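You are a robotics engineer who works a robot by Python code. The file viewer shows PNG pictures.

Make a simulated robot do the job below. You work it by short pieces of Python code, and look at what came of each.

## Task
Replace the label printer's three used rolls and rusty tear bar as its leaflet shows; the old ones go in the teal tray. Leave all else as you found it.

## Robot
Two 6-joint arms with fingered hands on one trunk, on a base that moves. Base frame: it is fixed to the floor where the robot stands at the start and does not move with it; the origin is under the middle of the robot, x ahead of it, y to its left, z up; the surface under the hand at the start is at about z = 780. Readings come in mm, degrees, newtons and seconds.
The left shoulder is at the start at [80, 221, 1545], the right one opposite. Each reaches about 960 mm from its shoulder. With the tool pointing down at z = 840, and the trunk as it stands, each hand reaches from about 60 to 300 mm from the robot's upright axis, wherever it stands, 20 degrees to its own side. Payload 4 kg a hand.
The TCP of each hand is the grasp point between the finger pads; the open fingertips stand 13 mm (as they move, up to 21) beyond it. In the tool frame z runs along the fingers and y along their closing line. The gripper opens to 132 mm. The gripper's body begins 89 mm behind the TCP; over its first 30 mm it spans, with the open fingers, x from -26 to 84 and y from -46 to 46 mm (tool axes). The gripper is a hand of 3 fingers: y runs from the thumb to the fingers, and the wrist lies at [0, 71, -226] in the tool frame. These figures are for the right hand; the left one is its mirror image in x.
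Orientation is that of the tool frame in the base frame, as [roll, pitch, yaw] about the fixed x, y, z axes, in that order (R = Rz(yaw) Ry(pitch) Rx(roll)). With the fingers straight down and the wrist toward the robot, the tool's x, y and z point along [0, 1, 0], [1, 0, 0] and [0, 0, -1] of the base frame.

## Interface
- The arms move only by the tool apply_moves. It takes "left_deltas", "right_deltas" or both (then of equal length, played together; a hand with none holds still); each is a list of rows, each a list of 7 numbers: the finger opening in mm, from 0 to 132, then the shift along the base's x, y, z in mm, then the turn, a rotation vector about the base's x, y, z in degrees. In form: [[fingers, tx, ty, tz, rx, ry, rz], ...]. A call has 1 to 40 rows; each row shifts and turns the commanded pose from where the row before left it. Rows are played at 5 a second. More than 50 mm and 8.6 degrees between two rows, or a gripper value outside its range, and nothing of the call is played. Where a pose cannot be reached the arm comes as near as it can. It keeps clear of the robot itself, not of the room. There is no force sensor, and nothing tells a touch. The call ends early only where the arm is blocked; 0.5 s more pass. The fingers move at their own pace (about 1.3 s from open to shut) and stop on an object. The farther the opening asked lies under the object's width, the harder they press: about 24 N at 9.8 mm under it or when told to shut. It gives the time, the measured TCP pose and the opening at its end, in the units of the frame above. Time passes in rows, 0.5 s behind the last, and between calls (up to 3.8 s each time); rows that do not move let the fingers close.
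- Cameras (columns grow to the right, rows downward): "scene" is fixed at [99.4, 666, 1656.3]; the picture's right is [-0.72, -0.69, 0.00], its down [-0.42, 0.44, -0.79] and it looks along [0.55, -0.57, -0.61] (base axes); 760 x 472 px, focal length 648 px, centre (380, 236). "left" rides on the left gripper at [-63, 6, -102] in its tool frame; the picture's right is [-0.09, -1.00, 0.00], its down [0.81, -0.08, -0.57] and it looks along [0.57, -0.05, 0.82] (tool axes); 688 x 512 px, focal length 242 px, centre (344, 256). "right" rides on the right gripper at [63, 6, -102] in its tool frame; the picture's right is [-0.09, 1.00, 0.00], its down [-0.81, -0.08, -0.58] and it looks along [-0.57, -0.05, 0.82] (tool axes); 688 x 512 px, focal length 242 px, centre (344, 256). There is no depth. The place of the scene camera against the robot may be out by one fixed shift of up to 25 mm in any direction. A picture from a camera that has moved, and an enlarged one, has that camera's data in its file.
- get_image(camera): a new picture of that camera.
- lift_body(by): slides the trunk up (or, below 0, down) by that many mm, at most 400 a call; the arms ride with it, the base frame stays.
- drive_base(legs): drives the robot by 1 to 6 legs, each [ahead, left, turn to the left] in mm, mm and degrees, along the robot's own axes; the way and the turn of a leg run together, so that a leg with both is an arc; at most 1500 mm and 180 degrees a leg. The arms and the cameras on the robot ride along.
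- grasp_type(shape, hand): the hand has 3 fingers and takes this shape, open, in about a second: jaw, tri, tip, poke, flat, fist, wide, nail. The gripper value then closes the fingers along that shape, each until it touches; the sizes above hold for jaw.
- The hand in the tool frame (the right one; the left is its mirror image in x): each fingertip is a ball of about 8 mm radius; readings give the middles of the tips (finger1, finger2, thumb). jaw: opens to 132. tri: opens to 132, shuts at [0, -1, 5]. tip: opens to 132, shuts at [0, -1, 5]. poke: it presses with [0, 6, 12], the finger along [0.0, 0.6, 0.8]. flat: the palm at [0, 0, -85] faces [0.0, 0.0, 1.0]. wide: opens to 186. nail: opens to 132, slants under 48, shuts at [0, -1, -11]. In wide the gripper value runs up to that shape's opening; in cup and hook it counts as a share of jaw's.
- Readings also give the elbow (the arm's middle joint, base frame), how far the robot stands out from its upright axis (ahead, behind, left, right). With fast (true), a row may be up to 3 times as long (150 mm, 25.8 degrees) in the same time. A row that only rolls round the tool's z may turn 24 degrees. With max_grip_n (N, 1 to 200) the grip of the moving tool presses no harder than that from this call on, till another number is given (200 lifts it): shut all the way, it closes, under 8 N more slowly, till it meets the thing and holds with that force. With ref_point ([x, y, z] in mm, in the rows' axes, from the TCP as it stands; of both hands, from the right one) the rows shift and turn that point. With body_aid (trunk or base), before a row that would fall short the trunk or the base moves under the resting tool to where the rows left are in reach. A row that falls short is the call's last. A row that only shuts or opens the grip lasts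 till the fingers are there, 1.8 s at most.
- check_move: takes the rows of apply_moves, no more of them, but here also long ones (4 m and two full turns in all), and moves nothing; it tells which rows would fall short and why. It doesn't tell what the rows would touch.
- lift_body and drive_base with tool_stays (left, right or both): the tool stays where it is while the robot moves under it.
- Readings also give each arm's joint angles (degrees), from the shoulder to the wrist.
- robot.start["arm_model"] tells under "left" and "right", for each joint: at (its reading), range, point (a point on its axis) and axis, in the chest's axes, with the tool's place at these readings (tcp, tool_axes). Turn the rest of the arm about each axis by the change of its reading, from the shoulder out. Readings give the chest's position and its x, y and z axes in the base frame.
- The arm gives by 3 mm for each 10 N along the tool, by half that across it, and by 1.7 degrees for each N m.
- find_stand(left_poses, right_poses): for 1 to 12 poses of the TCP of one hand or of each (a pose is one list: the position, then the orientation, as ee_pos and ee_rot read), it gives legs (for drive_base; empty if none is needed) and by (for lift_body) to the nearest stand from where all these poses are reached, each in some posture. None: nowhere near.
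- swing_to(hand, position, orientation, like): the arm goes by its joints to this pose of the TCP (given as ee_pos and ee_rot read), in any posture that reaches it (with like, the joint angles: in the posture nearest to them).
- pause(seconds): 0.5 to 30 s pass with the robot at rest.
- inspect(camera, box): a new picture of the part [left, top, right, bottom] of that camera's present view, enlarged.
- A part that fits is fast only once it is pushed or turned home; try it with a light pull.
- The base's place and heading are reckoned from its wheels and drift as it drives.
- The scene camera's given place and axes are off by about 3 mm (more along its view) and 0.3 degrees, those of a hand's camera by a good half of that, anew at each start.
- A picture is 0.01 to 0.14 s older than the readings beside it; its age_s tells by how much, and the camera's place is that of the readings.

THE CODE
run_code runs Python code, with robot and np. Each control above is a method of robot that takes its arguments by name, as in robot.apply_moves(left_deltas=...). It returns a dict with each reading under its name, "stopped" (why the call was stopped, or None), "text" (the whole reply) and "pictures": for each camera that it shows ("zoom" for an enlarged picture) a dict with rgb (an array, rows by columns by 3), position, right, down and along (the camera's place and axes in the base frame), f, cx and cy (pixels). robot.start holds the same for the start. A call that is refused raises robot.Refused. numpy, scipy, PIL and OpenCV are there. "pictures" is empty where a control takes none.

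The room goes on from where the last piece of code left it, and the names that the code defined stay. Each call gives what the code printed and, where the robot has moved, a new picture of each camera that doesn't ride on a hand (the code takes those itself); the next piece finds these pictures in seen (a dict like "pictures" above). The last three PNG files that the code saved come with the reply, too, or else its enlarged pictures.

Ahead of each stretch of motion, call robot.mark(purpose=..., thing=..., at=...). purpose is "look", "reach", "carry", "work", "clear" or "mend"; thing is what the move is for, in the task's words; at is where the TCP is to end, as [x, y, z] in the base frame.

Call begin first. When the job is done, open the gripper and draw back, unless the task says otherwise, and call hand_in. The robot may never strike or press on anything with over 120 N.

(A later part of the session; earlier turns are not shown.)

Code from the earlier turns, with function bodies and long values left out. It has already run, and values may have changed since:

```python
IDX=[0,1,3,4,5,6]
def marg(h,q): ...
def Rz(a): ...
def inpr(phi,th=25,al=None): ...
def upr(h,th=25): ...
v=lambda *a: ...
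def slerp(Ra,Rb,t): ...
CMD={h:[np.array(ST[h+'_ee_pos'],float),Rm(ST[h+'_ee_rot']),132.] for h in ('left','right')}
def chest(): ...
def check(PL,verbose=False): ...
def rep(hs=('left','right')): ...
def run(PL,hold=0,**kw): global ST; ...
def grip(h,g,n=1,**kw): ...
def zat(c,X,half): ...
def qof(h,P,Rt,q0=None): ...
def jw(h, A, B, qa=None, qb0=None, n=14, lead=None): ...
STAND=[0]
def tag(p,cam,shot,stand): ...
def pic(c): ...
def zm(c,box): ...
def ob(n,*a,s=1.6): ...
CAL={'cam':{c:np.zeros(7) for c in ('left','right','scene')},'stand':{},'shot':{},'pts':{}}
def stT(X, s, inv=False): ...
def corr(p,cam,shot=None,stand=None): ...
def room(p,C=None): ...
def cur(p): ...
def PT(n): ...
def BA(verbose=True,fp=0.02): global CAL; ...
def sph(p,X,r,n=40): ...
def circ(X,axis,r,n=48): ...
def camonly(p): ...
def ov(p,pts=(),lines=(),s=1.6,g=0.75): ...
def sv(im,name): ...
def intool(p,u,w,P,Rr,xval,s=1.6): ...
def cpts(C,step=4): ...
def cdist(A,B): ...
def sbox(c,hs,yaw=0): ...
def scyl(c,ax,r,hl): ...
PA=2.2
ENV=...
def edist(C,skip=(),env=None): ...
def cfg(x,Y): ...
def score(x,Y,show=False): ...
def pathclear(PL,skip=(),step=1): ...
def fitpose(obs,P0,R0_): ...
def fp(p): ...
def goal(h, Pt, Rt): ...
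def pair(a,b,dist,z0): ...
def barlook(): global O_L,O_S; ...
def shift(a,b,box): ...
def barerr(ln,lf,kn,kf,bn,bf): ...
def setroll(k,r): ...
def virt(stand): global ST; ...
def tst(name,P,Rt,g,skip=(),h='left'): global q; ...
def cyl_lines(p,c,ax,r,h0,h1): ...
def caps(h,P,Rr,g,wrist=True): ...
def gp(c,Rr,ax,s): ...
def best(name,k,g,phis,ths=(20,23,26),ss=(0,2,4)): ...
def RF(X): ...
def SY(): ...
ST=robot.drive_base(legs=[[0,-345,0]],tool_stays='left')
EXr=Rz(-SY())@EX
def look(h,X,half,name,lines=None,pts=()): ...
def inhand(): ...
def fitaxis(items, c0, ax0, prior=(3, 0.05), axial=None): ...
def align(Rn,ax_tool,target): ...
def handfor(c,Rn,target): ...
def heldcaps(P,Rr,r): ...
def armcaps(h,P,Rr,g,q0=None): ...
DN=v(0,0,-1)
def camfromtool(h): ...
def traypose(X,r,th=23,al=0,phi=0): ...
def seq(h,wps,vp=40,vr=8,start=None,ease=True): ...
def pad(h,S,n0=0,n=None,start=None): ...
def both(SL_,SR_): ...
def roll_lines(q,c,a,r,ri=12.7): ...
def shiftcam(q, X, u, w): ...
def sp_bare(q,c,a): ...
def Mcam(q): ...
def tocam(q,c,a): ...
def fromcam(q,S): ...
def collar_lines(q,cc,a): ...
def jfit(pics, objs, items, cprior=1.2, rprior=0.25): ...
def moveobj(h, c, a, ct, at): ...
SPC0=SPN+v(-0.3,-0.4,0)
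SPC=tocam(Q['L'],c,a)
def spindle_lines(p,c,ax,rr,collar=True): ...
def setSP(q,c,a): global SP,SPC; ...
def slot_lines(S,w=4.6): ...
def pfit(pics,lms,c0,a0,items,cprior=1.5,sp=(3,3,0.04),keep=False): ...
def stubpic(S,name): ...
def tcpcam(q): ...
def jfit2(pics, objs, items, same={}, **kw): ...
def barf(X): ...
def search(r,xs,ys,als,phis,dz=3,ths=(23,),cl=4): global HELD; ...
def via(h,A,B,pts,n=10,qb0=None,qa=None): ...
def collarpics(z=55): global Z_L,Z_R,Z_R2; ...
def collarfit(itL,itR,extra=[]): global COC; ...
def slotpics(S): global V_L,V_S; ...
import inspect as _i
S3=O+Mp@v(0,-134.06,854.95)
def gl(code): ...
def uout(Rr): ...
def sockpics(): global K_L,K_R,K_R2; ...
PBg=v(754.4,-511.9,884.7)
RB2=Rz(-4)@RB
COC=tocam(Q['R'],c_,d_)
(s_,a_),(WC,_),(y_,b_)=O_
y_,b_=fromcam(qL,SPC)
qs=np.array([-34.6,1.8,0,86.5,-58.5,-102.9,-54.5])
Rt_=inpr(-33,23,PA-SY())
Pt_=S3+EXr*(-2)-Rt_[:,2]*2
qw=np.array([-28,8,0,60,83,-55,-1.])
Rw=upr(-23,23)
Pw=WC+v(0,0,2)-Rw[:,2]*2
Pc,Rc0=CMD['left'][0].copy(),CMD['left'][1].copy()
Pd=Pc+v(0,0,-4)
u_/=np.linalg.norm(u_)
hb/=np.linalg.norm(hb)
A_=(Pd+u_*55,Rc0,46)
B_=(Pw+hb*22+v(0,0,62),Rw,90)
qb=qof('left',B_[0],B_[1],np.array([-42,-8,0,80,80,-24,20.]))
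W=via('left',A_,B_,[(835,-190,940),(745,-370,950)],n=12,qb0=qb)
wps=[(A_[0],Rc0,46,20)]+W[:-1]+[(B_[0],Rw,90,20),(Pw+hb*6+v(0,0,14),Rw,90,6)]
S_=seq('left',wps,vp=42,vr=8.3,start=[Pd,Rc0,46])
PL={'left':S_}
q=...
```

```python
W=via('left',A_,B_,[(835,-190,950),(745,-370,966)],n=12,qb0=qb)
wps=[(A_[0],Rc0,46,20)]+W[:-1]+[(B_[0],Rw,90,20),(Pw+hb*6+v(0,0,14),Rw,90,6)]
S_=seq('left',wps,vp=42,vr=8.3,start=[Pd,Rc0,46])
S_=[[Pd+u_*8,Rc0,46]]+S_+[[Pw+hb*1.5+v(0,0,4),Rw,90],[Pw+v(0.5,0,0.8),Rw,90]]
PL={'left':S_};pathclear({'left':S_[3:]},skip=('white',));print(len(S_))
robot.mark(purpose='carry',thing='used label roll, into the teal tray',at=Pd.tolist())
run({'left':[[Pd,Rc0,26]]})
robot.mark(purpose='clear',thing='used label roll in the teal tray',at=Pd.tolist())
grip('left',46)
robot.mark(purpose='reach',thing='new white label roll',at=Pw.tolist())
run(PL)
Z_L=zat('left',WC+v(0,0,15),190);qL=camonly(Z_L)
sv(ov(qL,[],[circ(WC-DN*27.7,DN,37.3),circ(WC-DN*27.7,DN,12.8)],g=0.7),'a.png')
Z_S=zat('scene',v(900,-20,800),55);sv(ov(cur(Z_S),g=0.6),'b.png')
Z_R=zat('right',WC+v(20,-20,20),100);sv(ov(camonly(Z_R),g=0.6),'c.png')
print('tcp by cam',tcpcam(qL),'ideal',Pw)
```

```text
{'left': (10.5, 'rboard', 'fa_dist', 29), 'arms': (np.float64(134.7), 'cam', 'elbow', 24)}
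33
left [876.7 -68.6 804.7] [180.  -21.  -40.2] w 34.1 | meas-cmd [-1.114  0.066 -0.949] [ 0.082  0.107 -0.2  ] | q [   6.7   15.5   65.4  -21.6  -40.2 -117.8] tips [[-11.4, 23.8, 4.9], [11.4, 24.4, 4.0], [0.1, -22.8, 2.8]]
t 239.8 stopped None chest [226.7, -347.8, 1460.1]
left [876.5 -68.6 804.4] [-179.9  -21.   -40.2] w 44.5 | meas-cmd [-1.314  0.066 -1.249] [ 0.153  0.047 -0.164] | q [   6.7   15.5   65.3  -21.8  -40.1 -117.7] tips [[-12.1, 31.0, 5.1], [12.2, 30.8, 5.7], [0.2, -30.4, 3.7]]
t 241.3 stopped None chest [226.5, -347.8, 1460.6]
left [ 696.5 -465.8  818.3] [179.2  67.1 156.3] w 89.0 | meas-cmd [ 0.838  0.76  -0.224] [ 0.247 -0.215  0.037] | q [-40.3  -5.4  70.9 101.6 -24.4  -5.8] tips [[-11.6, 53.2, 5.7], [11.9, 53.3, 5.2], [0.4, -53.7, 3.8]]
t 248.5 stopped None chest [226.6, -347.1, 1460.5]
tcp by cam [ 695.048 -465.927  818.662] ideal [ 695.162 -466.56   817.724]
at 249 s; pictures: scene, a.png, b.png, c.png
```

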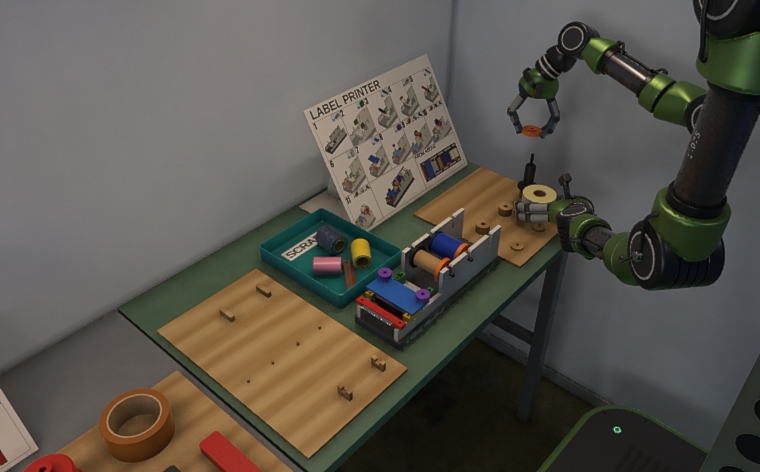

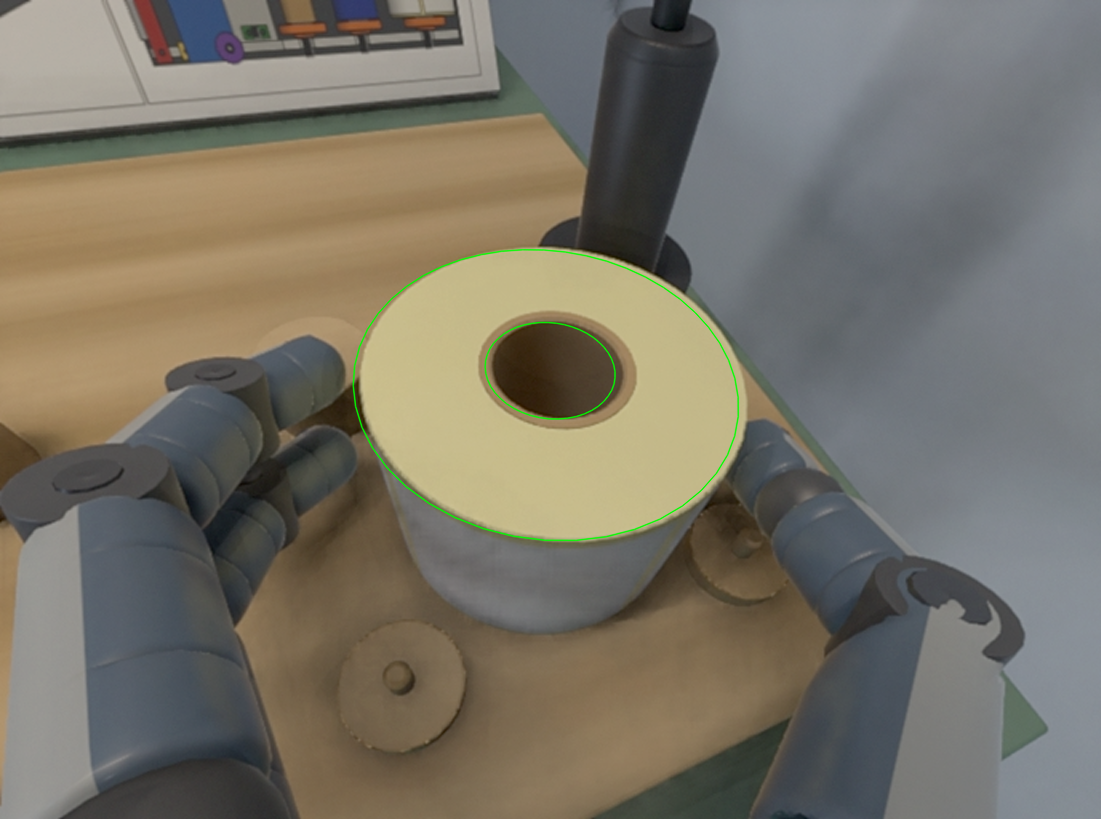

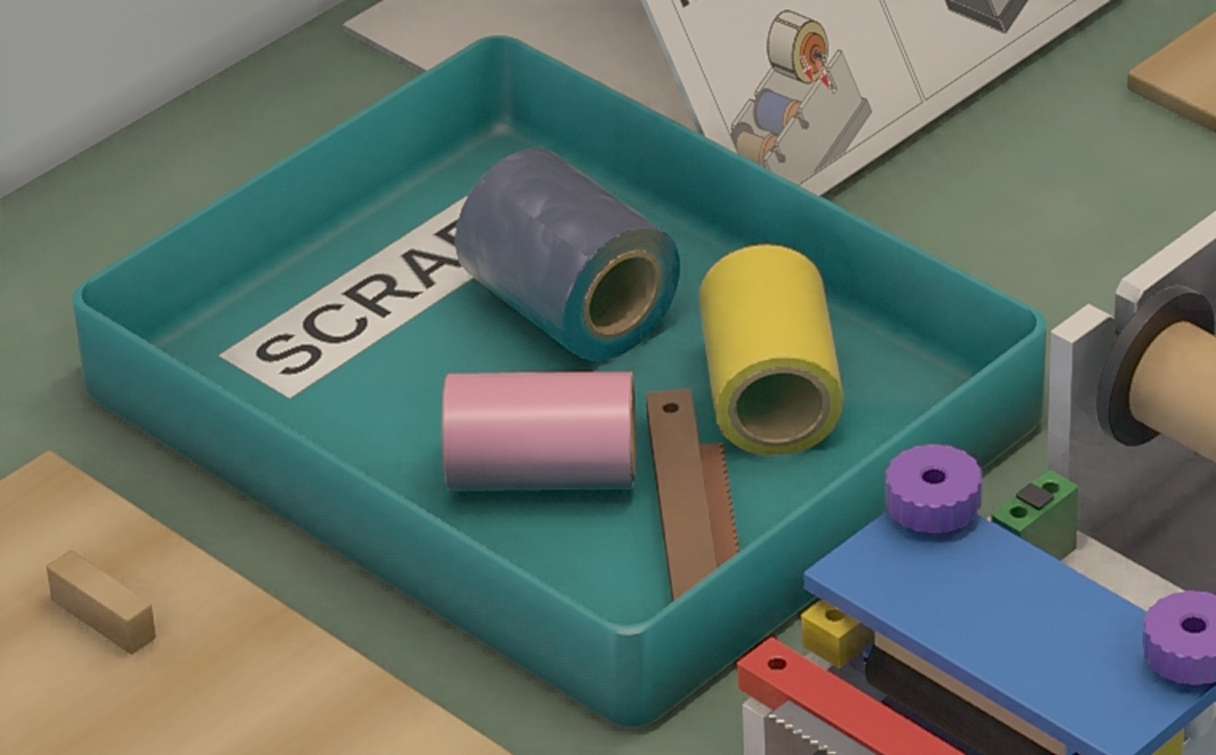

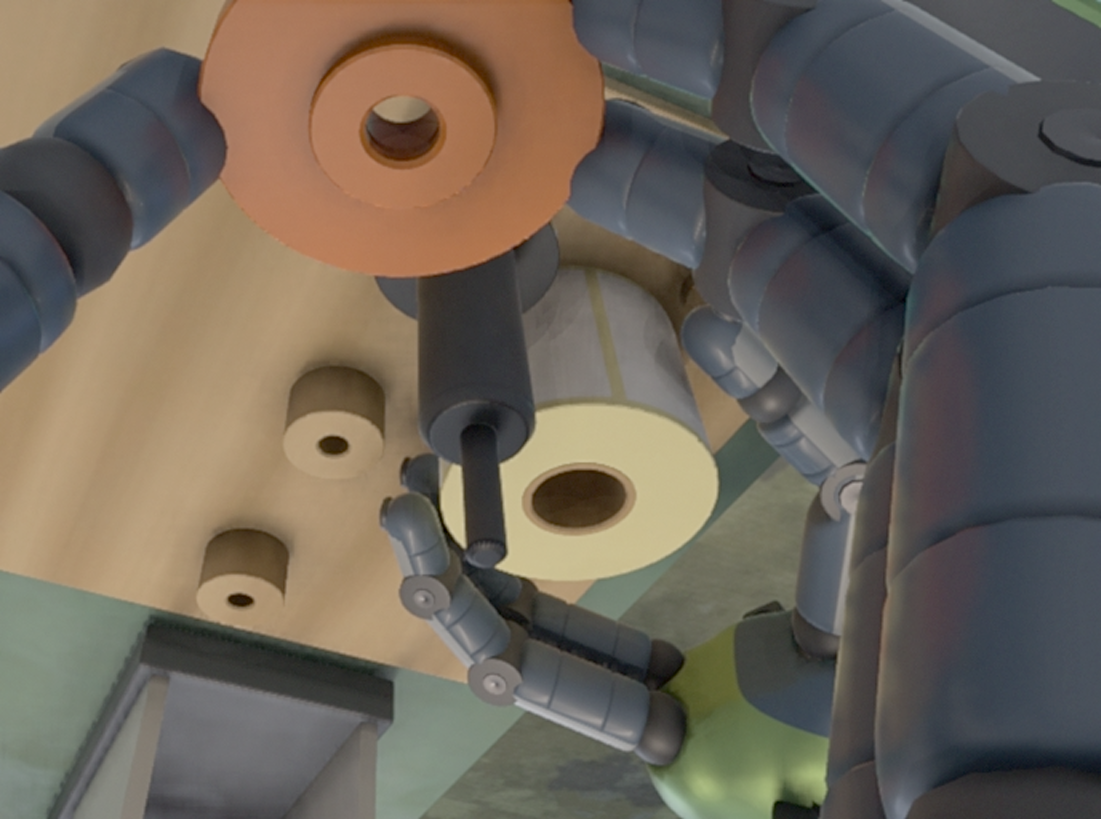

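```python
robot.mark(purpose='reach',thing='new white label roll',at=CMD['left'][0].tolist())
grip('left',60)
Z_L=zat('left',WC+v(25,-18,45),190);qL=camonly(Z_L);sv(ov(qL,g=0.7),'a.png')
Z_R=zat('right',WC+v(30,-25,35),75);sv(ov(camonly(Z_R),g=0.6),'b.png')
Z_S=zat('scene',v(735,-490,850),36);sv(ov(cur(Z_S),g=0.6),'c.png')
```

```text
left [ 696.4 -463.9  817.3] [178.8  66.9 156. ] w 66.4 | meas-cmd [ 0.738  2.66  -1.224] [ 0.471 -0.096  0.104] | q [-40.2  -5.3  70.8 101.6 -24.4  -5.9] tips [[-12.3, 42.2, 4.8], [12.3, 42.6, 5.3], [-0.2, -41.7, 4.1]]
t 250.0 stopped None chest [226.6, -347.1, 1460.5]
at 250 s; pictures: scene, a.png, b.png, c.png
```

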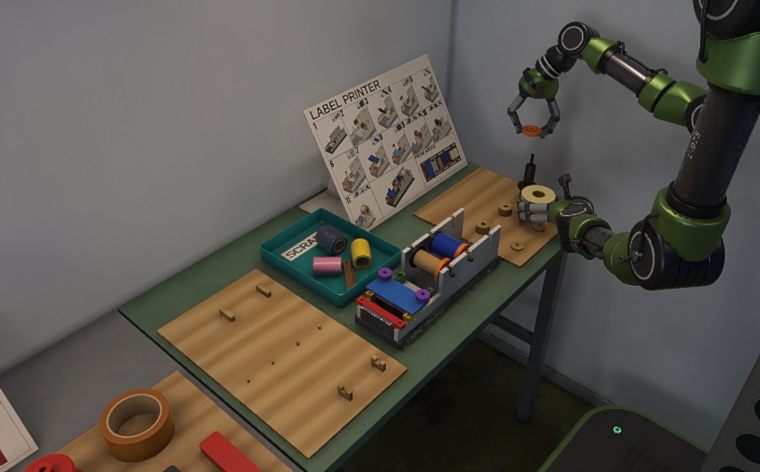

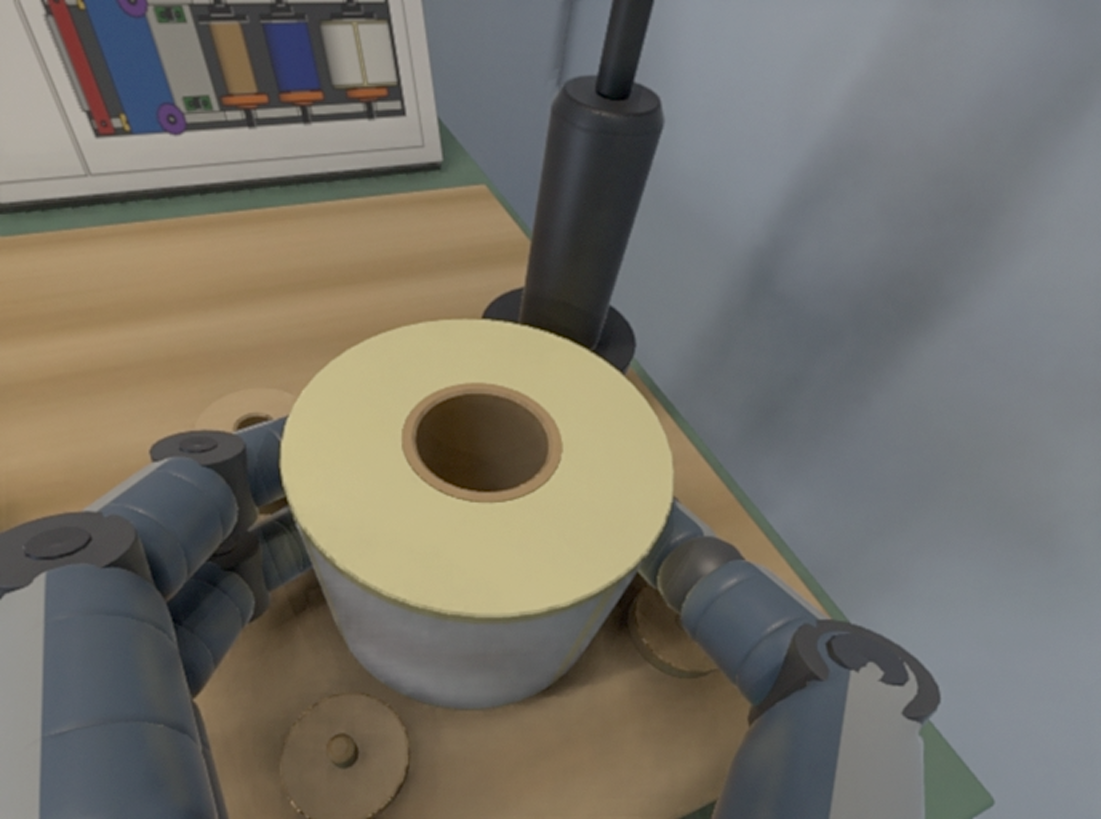

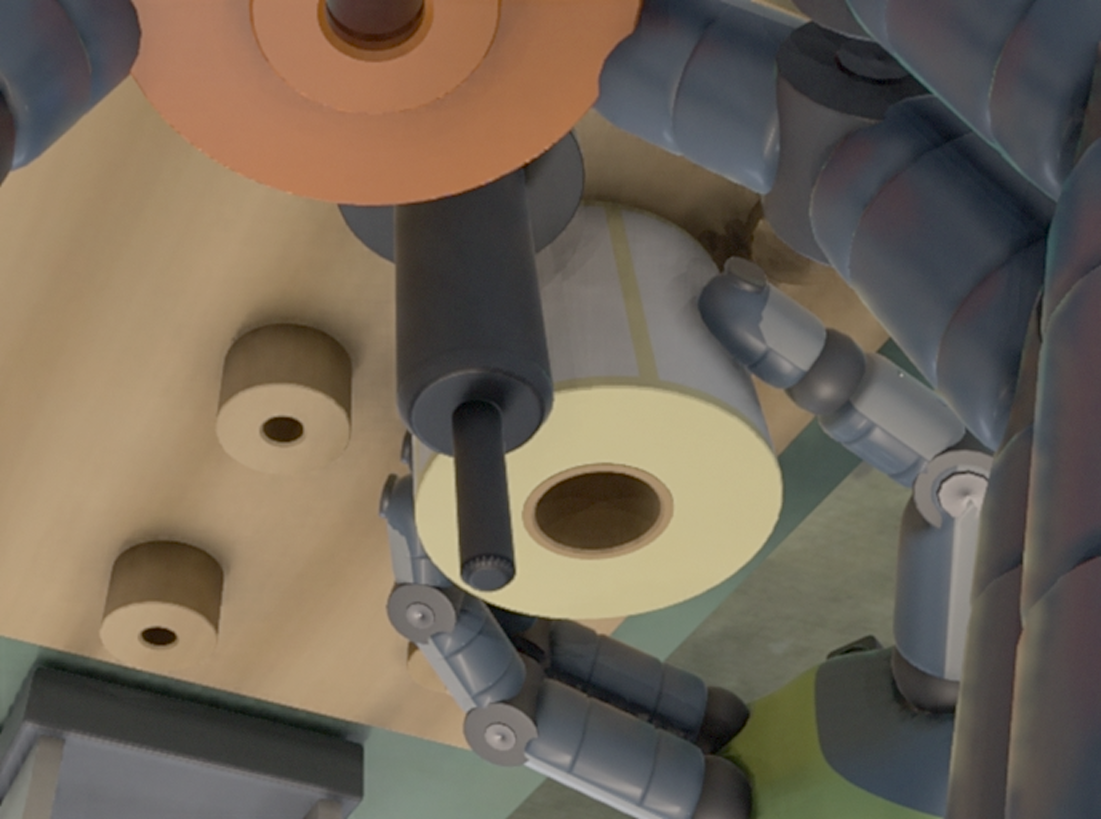

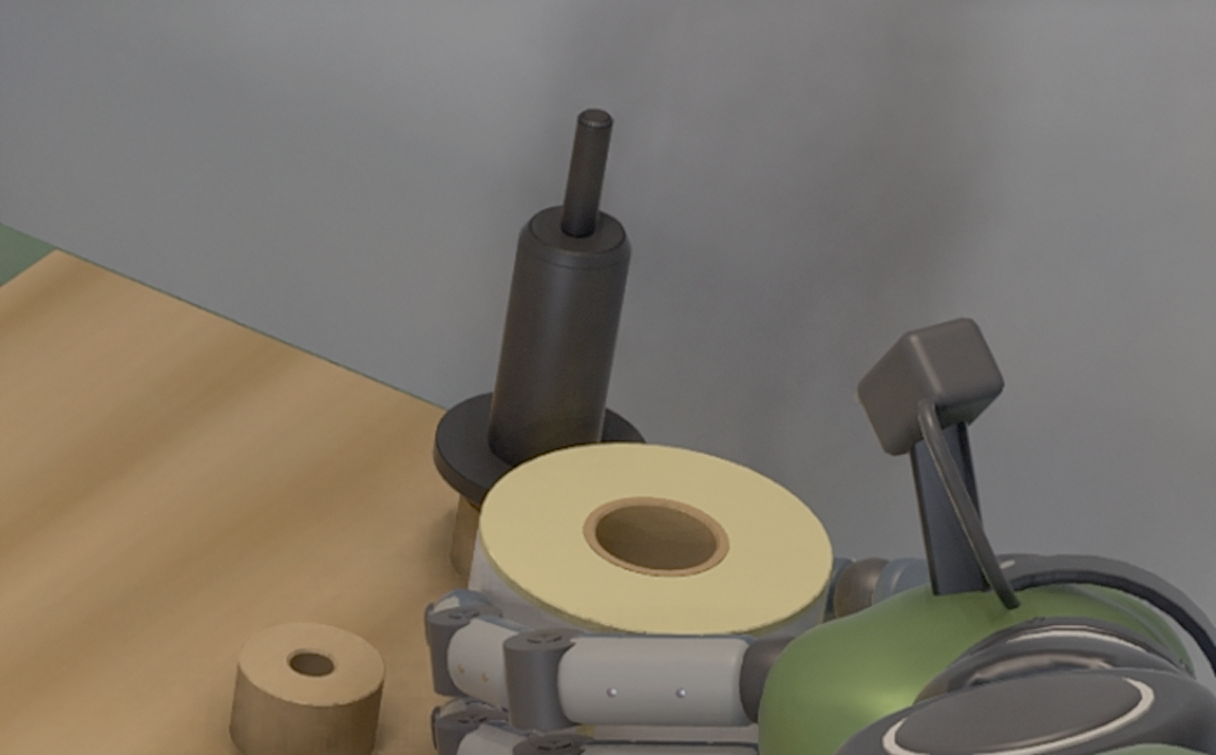

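```python
pics={'L':camonly(Z_L),'R':camonly(Z_R),'S':cur(Z_S)}
it=[('L',0,482,316,'circ',27.8,23.9),('L',0,636,345,'circ',27.8,23.9),('L',0,522,300,'side',20,11.9),('L',0,604,320,'side',20,11.9),('L',0,548,130,'side',-20,11.9),('L',0,659,145,'side',-20,11.9),('L',0,611,10,'side',-50,4),('L',0,652,10,'side',-50,4),('L',0,612,99,'circ',-28.5,4),
('R',0,488,576,'pt',-57.3,0),('R',0,398,380,'side',-20,11.9),('R',0,552,380,'side',-20,11.9),('R',0,395,220,'side',20,11.9),('R',0,528,200,'side',20,11.9),('R',0,339,208,'circ',27.8,23.9),('R',0,584,175,'circ',27.8,23.9),('R',0,477,400,'circ',-28.5,4),
('S',0,595,118,'pt',-57.3,0),('S',0,578,236,'circ',-28.5,4),('S',0,435,440,'circ',27.8,23.9),('S',0,492,400,'side',20,11.9),('S',0,606,400,'side',20,11.9),
('L',1,281,458,'circ',-27.7,37.3),('L',1,673,475,'circ',-27.7,37.3),('L',1,465,319,'circ',-27.7,37.3),('L',1,490,617,'circ',-27.7,37.3),('L',1,470,710,'circ',27.7,37.3),('L',1,402,440,'circ',-27.7,15.3),('L',1,562,447,'circ',-27.7,15.3),('L',1,480,383,'circ',-27.7,15.3),('L',1,485,501,'circ',-27.7,15.3),
('R',1,416,505,'circ',-27.7,37.3),('R',1,782,490,'circ',-27.7,37.3),('R',1,600,384,'circ',-27.7,37.3),('R',1,590,618,'circ',-27.7,37.3),('R',1,598,511,'pt',-27.7,0),('R',1,600,201,'circ',27.7,37.3),
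('S',1,656,536,'pt',-27.7,0),('S',1,479,522,'circ',-27.7,37.3),('S',1,833,560,'circ',-27.7,37.3),('S',1,640,443,'circ',-27.7,37.3)]
O_,Q=jfit(pics,[(SPC0,DN,1.0,0.3,0.03),(WC,DN,3,1,0.02)],it,cprior=1.5)
(s_,a_),(w_,b_)=O_;print('spindle',s_,a_,'white',w_,b_)
setSP(Q['L'],w_,b_);RLL=SPC
SPR=tocam(Q['R'],s_,a_);SPW=(s_.copy(),a_.copy());QR=Q['R'];dR=Q['R']['position']-pics['R']['position'];dS=Q['S']['position']-pics['S']['position']
```

```text
res [-1. -1.  1.  1.  1.  2. -1. -1. -1.  0.  1.  1.  3.  2.  4. -1. -1. -3.  0. -3. -2.  1.  2.  3. -1. -1. -1.  2. -1.  1.  1.  1. -1.  1.  0.  1. -0. -0. -0.
 -2. -1.  0.  2.  2.  1.] cam shifts [ 1.   0.2  0.1  0.8 -0.  -0.2  0.2 -0.8 -0.9]
spindle [ 753.436 -511.73   847.6  ] [ 0.002 -0.003 -1.   ] white [ 697.491 -463.724  815.029] [ 0.002  0.006 -1.   ]
SP (array([1.332, 1.225, 1.947]), array([ 0.92 , -0.002,  0.392]))
at 250 s; pictures: none, as the robot has not moved
```

```python
HELD=[(37.3,False)];ENVW=ENV.pop('white',None)
Pc,Rc0=CMD['left'][0].copy(),CMD['left'][1].copy()
Rn=Rz(-12)@Rc0
Ph,Rh=handfor(s_+v(0,0,28.5+27.7+6),Rn,DN);Ph=Ph+v(0,-0.7,0.8)
print(Ph,Pc)
wps=[(Pc+v(0,0,75),Rc0,60,20),(Pc+(Ph-Pc)*v(0.35,0.35,0)+v(0,0,130),slerp(Rc0,Rh,0.4),60,20),(Ph+v(0,0,36),Rh,60,12),(Ph,Rh,60)]
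S_=seq('left',wps,vp=20)
PL={'left':S_};check(PL);pathclear(PL)
q=np.array(ST['left_joint angles'])
CB=caps('right',*CMD['right'][:2],41)
for s in S_:
    Cs,q,m=armcaps('left',s[0],s[1],s[2],q);print(s[0],q[IDX].round(0),edist(Cs)[:2],cdist(Cs,CB))
```

```text
[ 751.691 -512.708  912.587] [ 695.662 -466.56   818.524]
left 12 rows; min margin 52.3 end [-33.298   1.881  79.833  73.32  -43.933  21.635]
every row is in reach
left fingertips at the last pose, as now bent (base frame): [[783.0, -483.0, 921.0], [776.0, -476.0, 899.0], [731.0, -547.0, 910.0]]
{'left': (9.8, 'peg3', 'held', 0), 'arms': (np.float64(45.1), 'held', 'fb_dist', 9)}
[ 695.662 -466.56   828.499] [-40.  -6.  73.  98. -24.  -2.] [(9.8, 'peg3', 'held'), (11.9, 'peg2', 'held')] (np.float64(124.0), 'held', 'fb_dist')
[ 695.662 -466.56   848.449] [-40.  -7.  78.  90. -24.   7.] [(14.1, 'spin_f', 'held'), (24.5, 'sock2', 'held')] (np.float64(116.8), 'held', 'fb_dist')
[ 695.662 -466.56   868.399] [-40.  -8.  83.  82. -24.  16.] [(25.1, 'spin_f', 'held'), (25.9, 'spin', 'held')] (np.float64(112.5), 'held', 'fb_dist')
[ 696.582 -467.317  888.285] [-40.  -9.  87.  75. -25.  24.] [(24.7, 'spin', 'held'), (32.7, 'spin_t', 'held')] (np.float64(108.2), 'held', 'fb_dip')
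[ 700.732 -470.736  907.453] [-39.  -9.  91.  69. -28.  30.] [(20.0, 'spin', 'held'), (27.4, 'spin_t', 'held')] (np.float64(102.6), 'held', 'fb_dip')
[ 707.103 -475.983  925.613] [-38.  -9.  93.  65. -32.  34.] [(19.1, 'spin_t', 'held'), (24.2, 'spin', 'held')] (np.float64(95.0), 'held', 'fb_dip')
[ 715.517 -482.913  942.074] [-37.  -7.  95.  63. -36.  36.] [(12.8, 'spin_t', 'held'), (36.7, 'spin', 'held')] (np.float64(85.8), 'held', 'fb_dip')
[ 729.779 -494.66   948.509] [-35.  -4.  93.  65. -40.  34.] [(14.1, 'spin_t', 'held'), (42.9, 'spin', 'held')] (np.float64(70.1), 'held', 'fb_dip')
[ 745.162 -507.33   948.253] [-34.  -1.  89.  67. -44.  31.] [(22.0, 'spin_t', 'held'), (43.9, 'spin', 'held')] (np.float64(54.2), 'th_dist', 'fb_pip')
[ 751.691 -512.708  932.537] [-33.   1.  84.  70. -45.  26.] [(22.4, 'spin_t', 'held'), (31.8, 'spin', 'held')] (np.float64(46.9), 'held', 'fb_dist')
[ 751.691 -512.708  918.572] [-33.   2.  81.  72. -44.  23.] [(20.8, 'spin', 'held'), (22.3, 'spin_t', 'held')] (np.float64(47.6), 'held', 'fb_dist')
[ 751.691 -512.708  912.587] [-33.   2.  80.  73. -44.  22.] [(17.2, 'spin', 'held'), (22.3, 'spin_t', 'held')] (np.float64(47.0), 'held', 'fb_dist')
at 250 s; pictures: scene
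```

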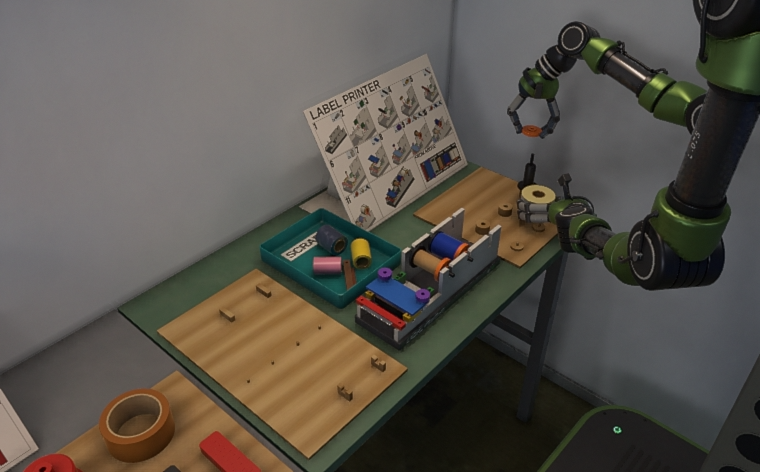

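```python
S_=S_[:9]+[[Ph+v(-0.7,0.5,z),Rh,60] for z in (30,)]+[[Ph+v(0,0,z),Rh,60] for z in (17,6,0)]
robot.mark(purpose='carry',thing='new white label roll, onto the spindle',at=(Ph+v(0,0,-62)).tolist())
run({'left':S_})
def rollpics():
    global Z_L,Z_R,Z_S
    qL=camonly(pic('left'));w_,b_=fromcam(qL,RLL);print('roll by readings',w_-SPW[0],b_)
    Z_L=zat('left',w_+v(0,0,5),150);qL=camonly(Z_L);sv(ov(qL,[],[circ(w_-b_*27.7,b_,15.3),circ(w_+b_*27.7,b_,37.3)],g=0.7),'a.png')
    Z_R=zat('right',w_+v(0,0,-8),135);sv(ov(camonly(Z_R),g=0.6),'b.png')
    Z_S=zat('scene',v(745,-500,880),40);sv(ov(cur(Z_S),g=0.6),'c.png')
rollpics()
```

```text
left [ 750.6 -511.2  911.5] [-180.    66.8  145.1] w 66.4 | meas-cmd [-1.091  1.508 -1.087] [-0.003  0.178  0.1  ] | q [-33.5   1.1  81.   73.  -43.8  22. ] tips [[-12.3, 42.2, 4.8], [12.3, 42.6, 5.3], [0.4, -40.8, 3.0]]
t 253.1 stopped None chest [225.6, -349.3, 1460.8]
roll by readings [-2.24   0.917 62.815] [ 0.     0.002 -1.   ]
at 253 s; pictures: scene, a.png, b.png, c.png
```

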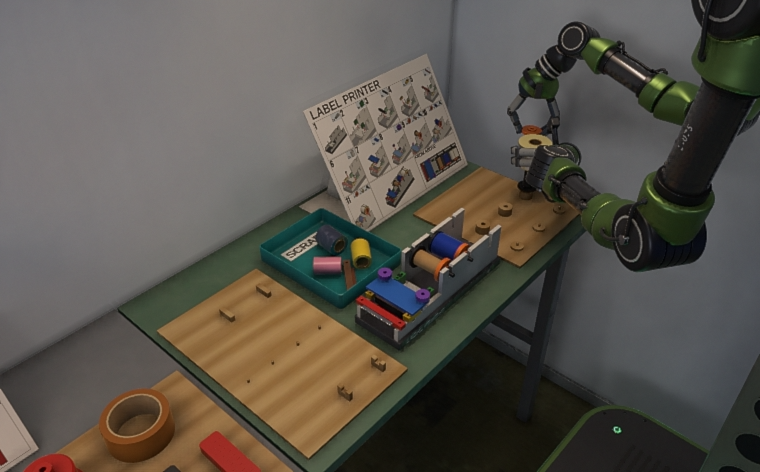

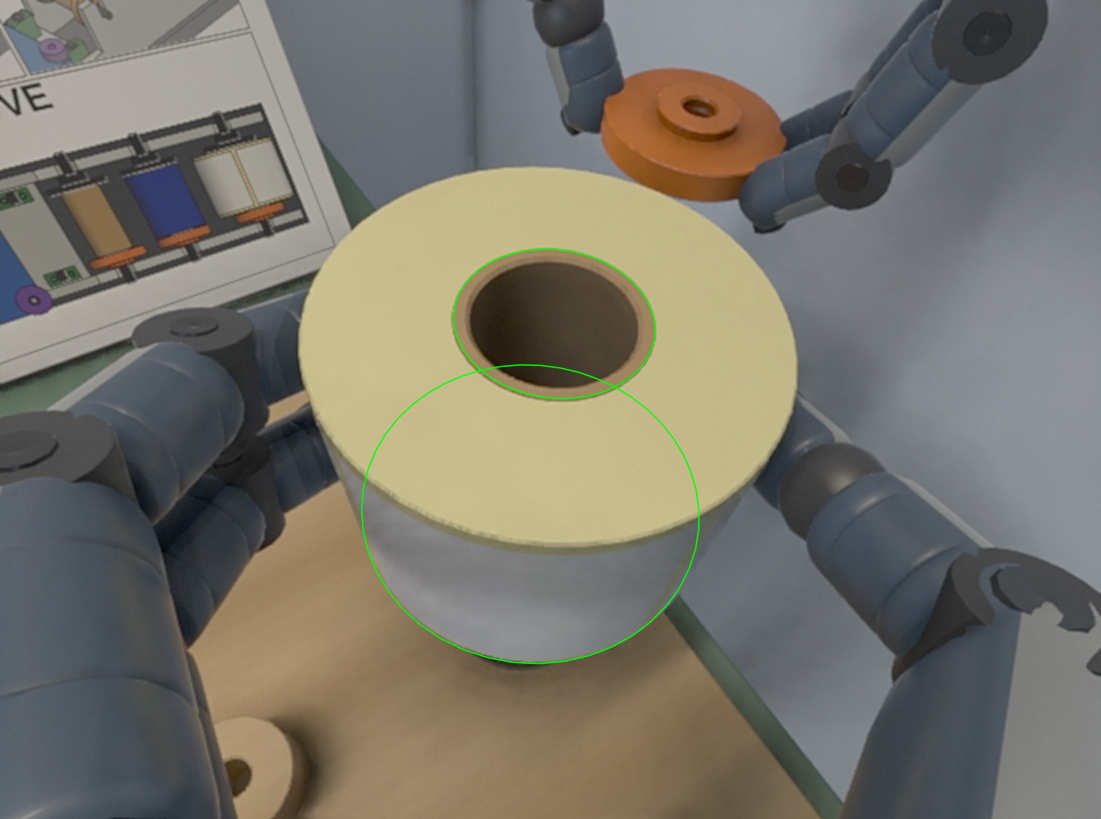

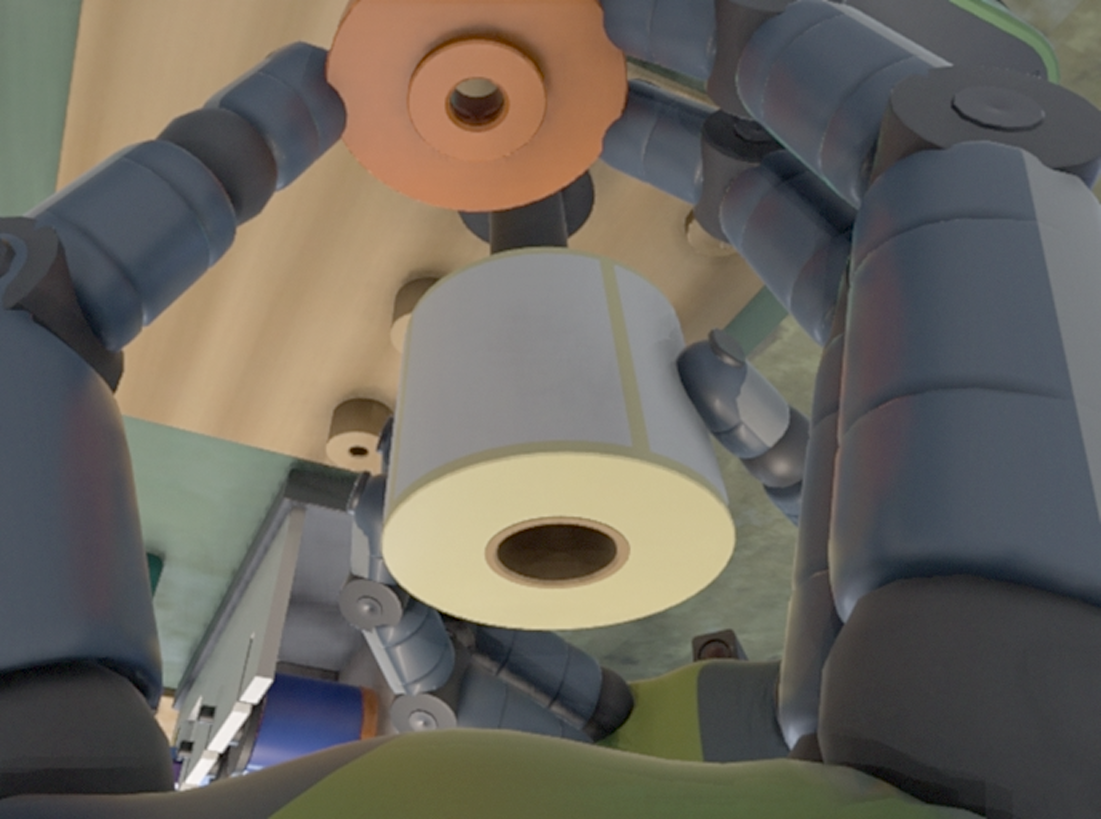

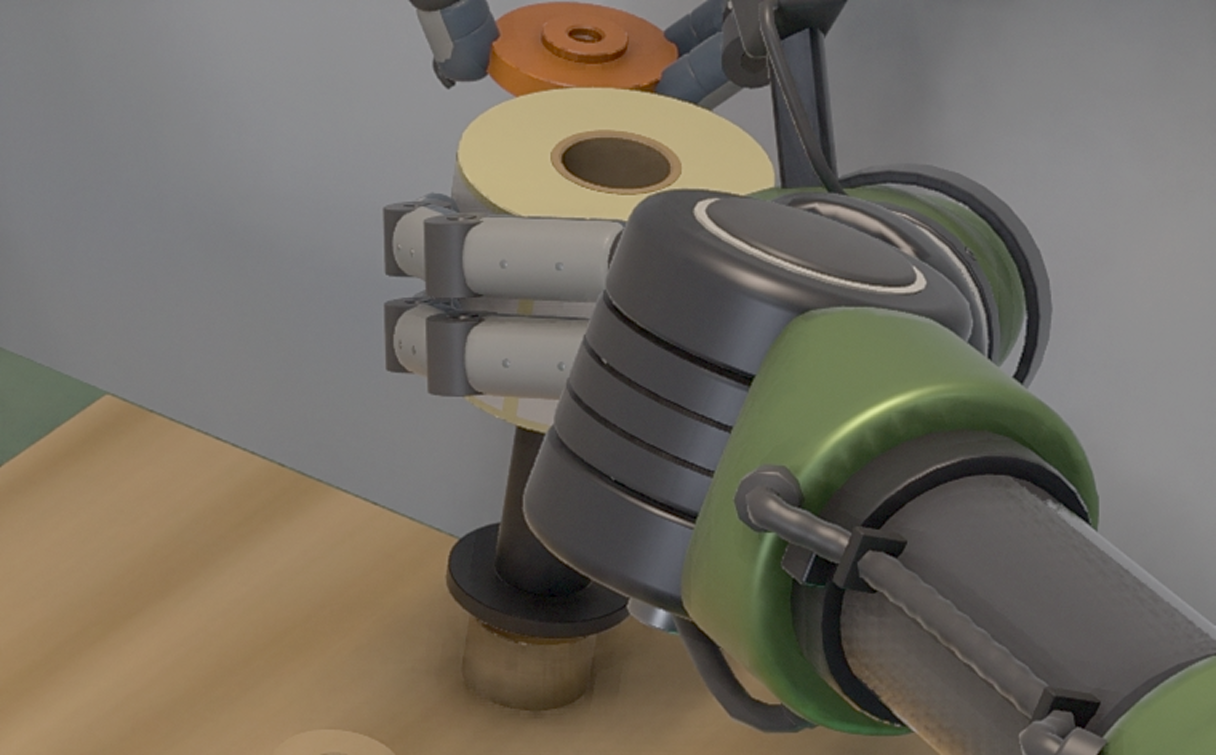

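```python
pics={'L':camonly(Z_L),'R':camonly(Z_R),'S':cur(Z_S)}
pics['S']['position']=pics['S']['position']+dS
w_,b_=fromcam(pics['L'],RLL);c_,d_=fromcam(pics['R'],COC);s_,a_=fromcam(pics['R'],SPR);print(s_,SPW)
it=[('R',0,459,215,'circ',27.8,23.9),('R',0,595,192,'circ',27.8,23.9),('R',0,490,235,'side',15,11.9),('R',0,567,235,'side',15,11.9),('S',0,447,570,'circ',27.8,23.9),('S',0,545,637,'circ',32.8,23.9),('S',0,513,440,'side',0,11.9),('S',0,497,560,'side',20,11.9),('L',0,525,668,'circ',32.8,23.9),
('L',1,299,340,'circ',-27.7,37.3),('L',1,798,365,'circ',-27.7,37.3),('L',1,535,167,'circ',-27.7,37.3),('L',1,565,547,'circ',-27.7,37.3),('L',1,530,663,'circ',27.7,37.3),('L',1,452,320,'circ',-27.7,15.3),('L',1,657,330,'circ',-27.7,15.3),('L',1,550,248,'circ',-27.7,15.3),('L',1,560,402,'circ',-27.7,15.3),
('R',1,383,540,'circ',-27.7,37.3),('R',1,735,535,'circ',-27.7,37.3),('R',1,555,451,'circ',-27.7,37.3),('R',1,560,629,'circ',-27.7,37.3),('R',1,557,551,'pt',-27.7,0),('R',1,545,248,'circ',27.7,37.3),('R',1,400,370,'side',10,37.3),
('S',1,616,162,'pt',-27.7,0),('S',1,457,150,'circ',-27.7,37.3),('S',1,605,87,'circ',-27.7,37.3),('S',1,520,424,'circ',27.7,37.3),
('L',2,699,106,'pt',-6.75,0),('R',2,477,103,'pt',-6.75,0),('S',2,585,35,'pt',-6.75,0)]
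O_,Q=jfit(pics,[(SPW[0],SPW[1],0.5,0.3,0.003),(w_,b_,3,3,0.01),(c_,d_,1.5,1.5,0.002)],it,cprior=1.3)
(s_,a_),(w_,b_),_=O_;print('spindle',s_,a_,'white',w_,b_,'bore bottom - body top',w_+b_*27.7-(s_-a_*28.5))
```

```text
[ 752.746 -511.877  847.702] (array([ 753.436, -511.73 ,  847.6  ]), array([ 0.002, -0.003, -1.   ]))
res [ 1.  1.  0.  2.  1.  0.  1. -2. -1. -1. -0. -1.  1. -1.  2.  2.  2.  1.  0.  0.  1.  0.  0.  1. -2.  1. -0.  0.  2.  0. -2.  1.  3. -0.  0. -1. -1.] cam shifts [ 0.   0.2 -0.6  0.1  0.4  0.7 -0.3 -0.4  0.2]
spindle [ 753.351 -511.858  847.569] [ 0.002 -0.004 -1.   ] white [ 750.992 -510.487  909.808] [ 0.006  0.001 -1.   ] bore bottom - body top [-2.134  1.31   6.04 ]
at 253 s; pictures: none, as the robot has not moved
```

```python
setSP(Q['L'],w_,b_);RLL=SPC
Pc,Rc0=CMD['left'][0].copy(),CMD['left'][1].copy()
d=v(1.9,-1.2,0)
run({'left':[[Pc+d+v(0,0,z),Rc0,60] for z in (-2,-5,-9,-13)]})
rollpics()
```

```text
SP (array([1.271, 1.711, 1.78 ]), array([0.917, 0.005, 0.398]))
left [ 753.6 -512.9  898.7] [-180.    66.8  145.1] w 66.4 | meas-cmd [ 0.009  1.008 -0.887] [-0.003  0.178  0.1  ] | q [-33.3   2.1  77.6  75.4 -43.3  18.6] tips [[-12.3, 42.2, 4.8], [12.3, 42.6, 5.3], [0.4, -40.8, 3.0]]
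t 254.3 stopped None chest [225.6, -349.3, 1460.8]
roll by readings [ 1.64  -0.166 49.934] [ 0.005  0.002 -1.   ]
at 254 s; pictures: scene, a.png, b.png, c.png
```

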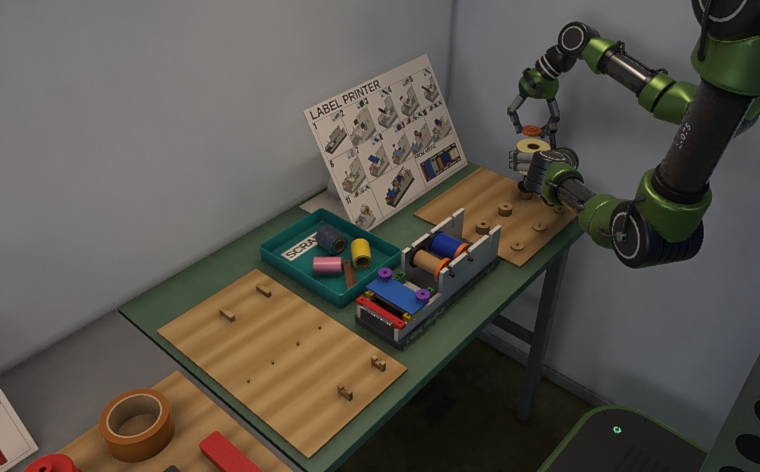

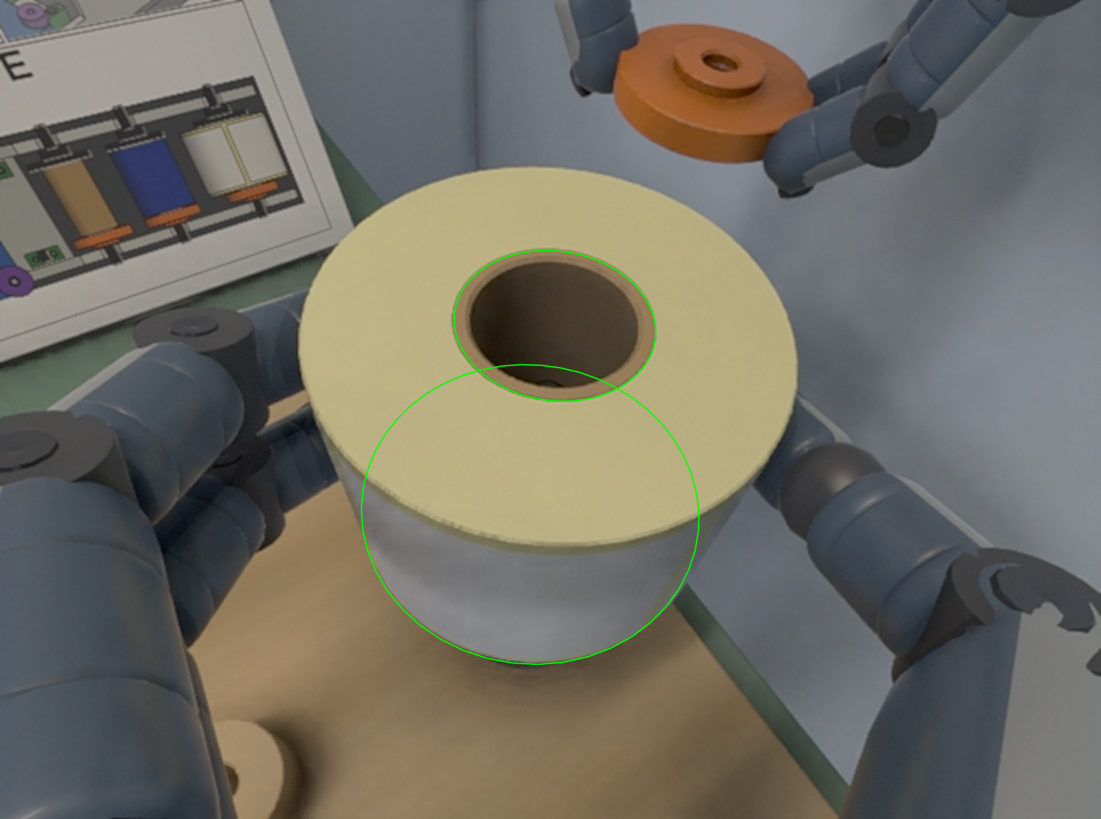

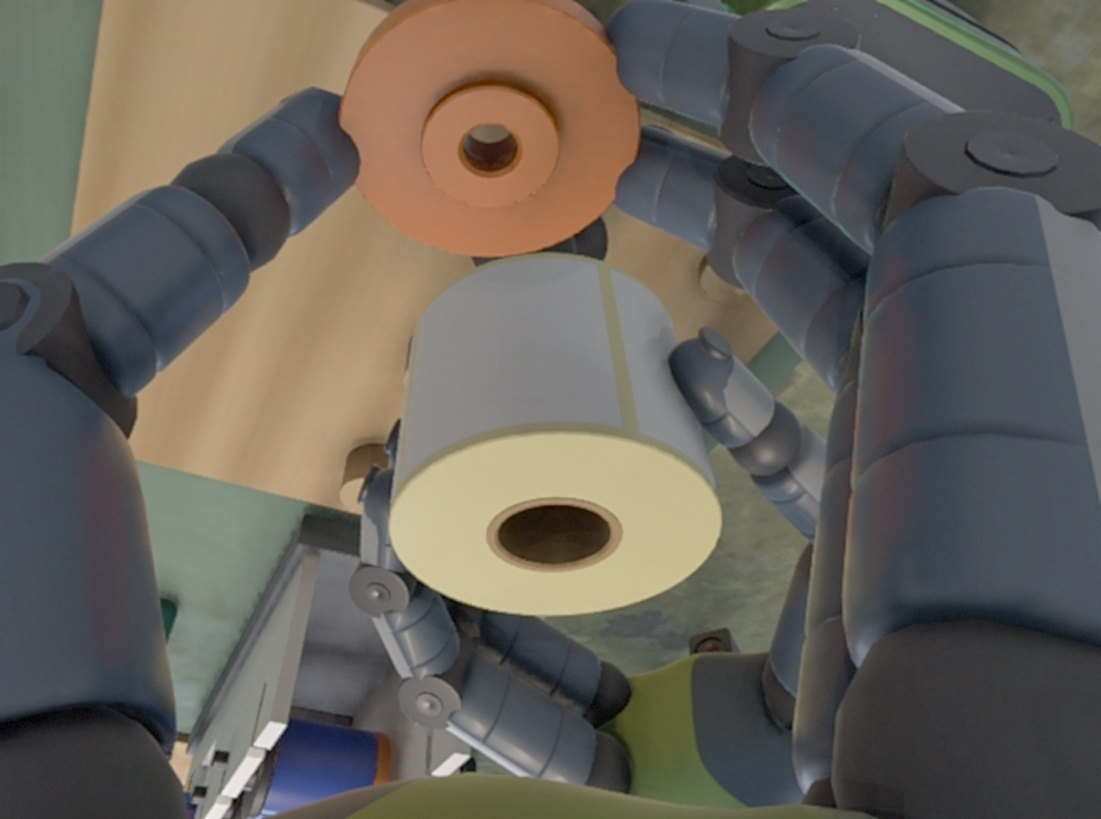

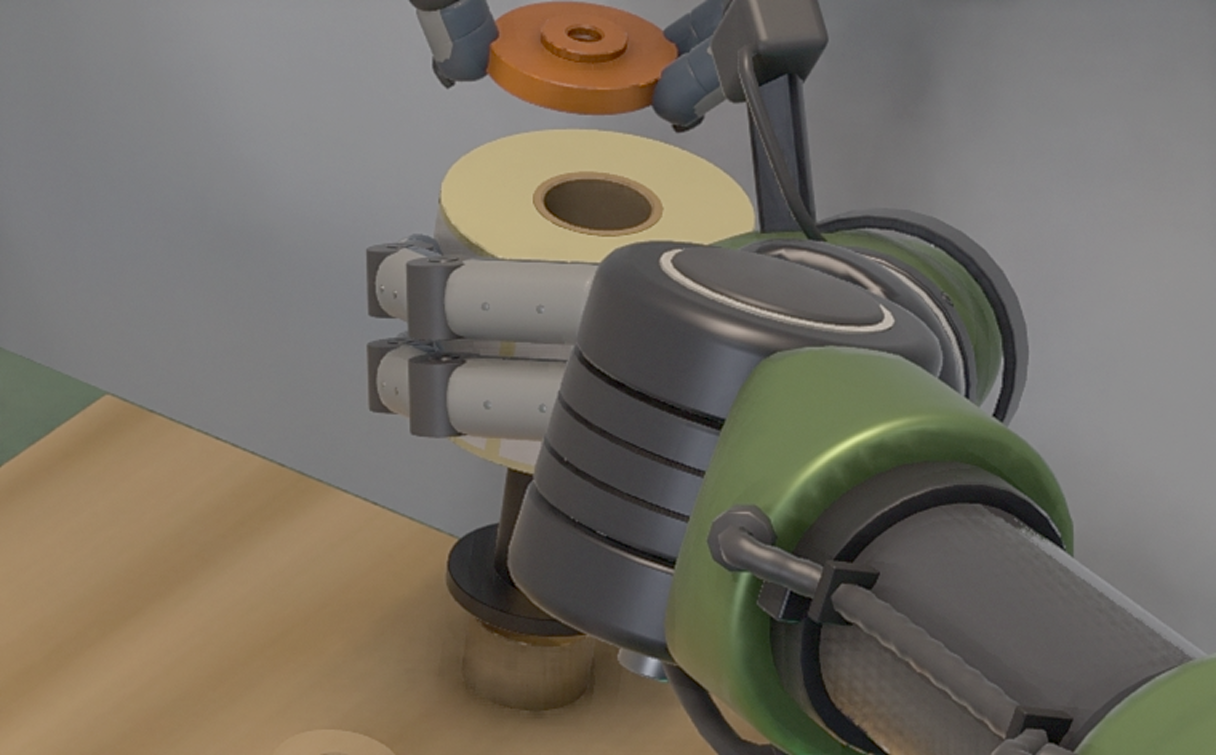

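```python
Pc=CMD['left'][0].copy()
run({'left':seq('left',[(Pc+v(-0.3,0,-49.9),Rc0,60)],vp=11)})
Z_L=zat('left',SPC0+v(0,0,30),130);qL=camonly(Z_L);w_,b_=fromcam(qL,RLL);print('roll by readings',w_-SPW[0],b_);sv(ov(qL,[],[circ(w_-b_*27.7,b_,15.3)],g=0.7),'a.png')
Z_R=zat('right',SPC0+v(0,0,30),70);sv(ov(camonly(Z_R),g=0.6),'b.png')
Z_S=zat('scene',v(745,-500,880),40);sv(ov(cur(Z_S),g=0.6),'c.png')
```

```text
left [ 750.9 -514.   849.4] [179.4  67.1 144.6] w 66.5 | meas-cmd [-2.391 -0.092 -0.287] [ 0.016 -0.203  0.152] | q [-33.6   5.2  65.   85.8 -41.3   4.6] tips [[-12.3, 42.2, 4.8], [12.3, 42.6, 5.3], [0.4, -40.8, 3.0]]
t 256.1 stopped None chest [225.9, -348.0, 1461.7]
roll by readings [-1.454 -0.664 -0.006] [ 0.01   0.005 -1.   ]
at 256 s; pictures: scene, a.png, b.png, c.png
```

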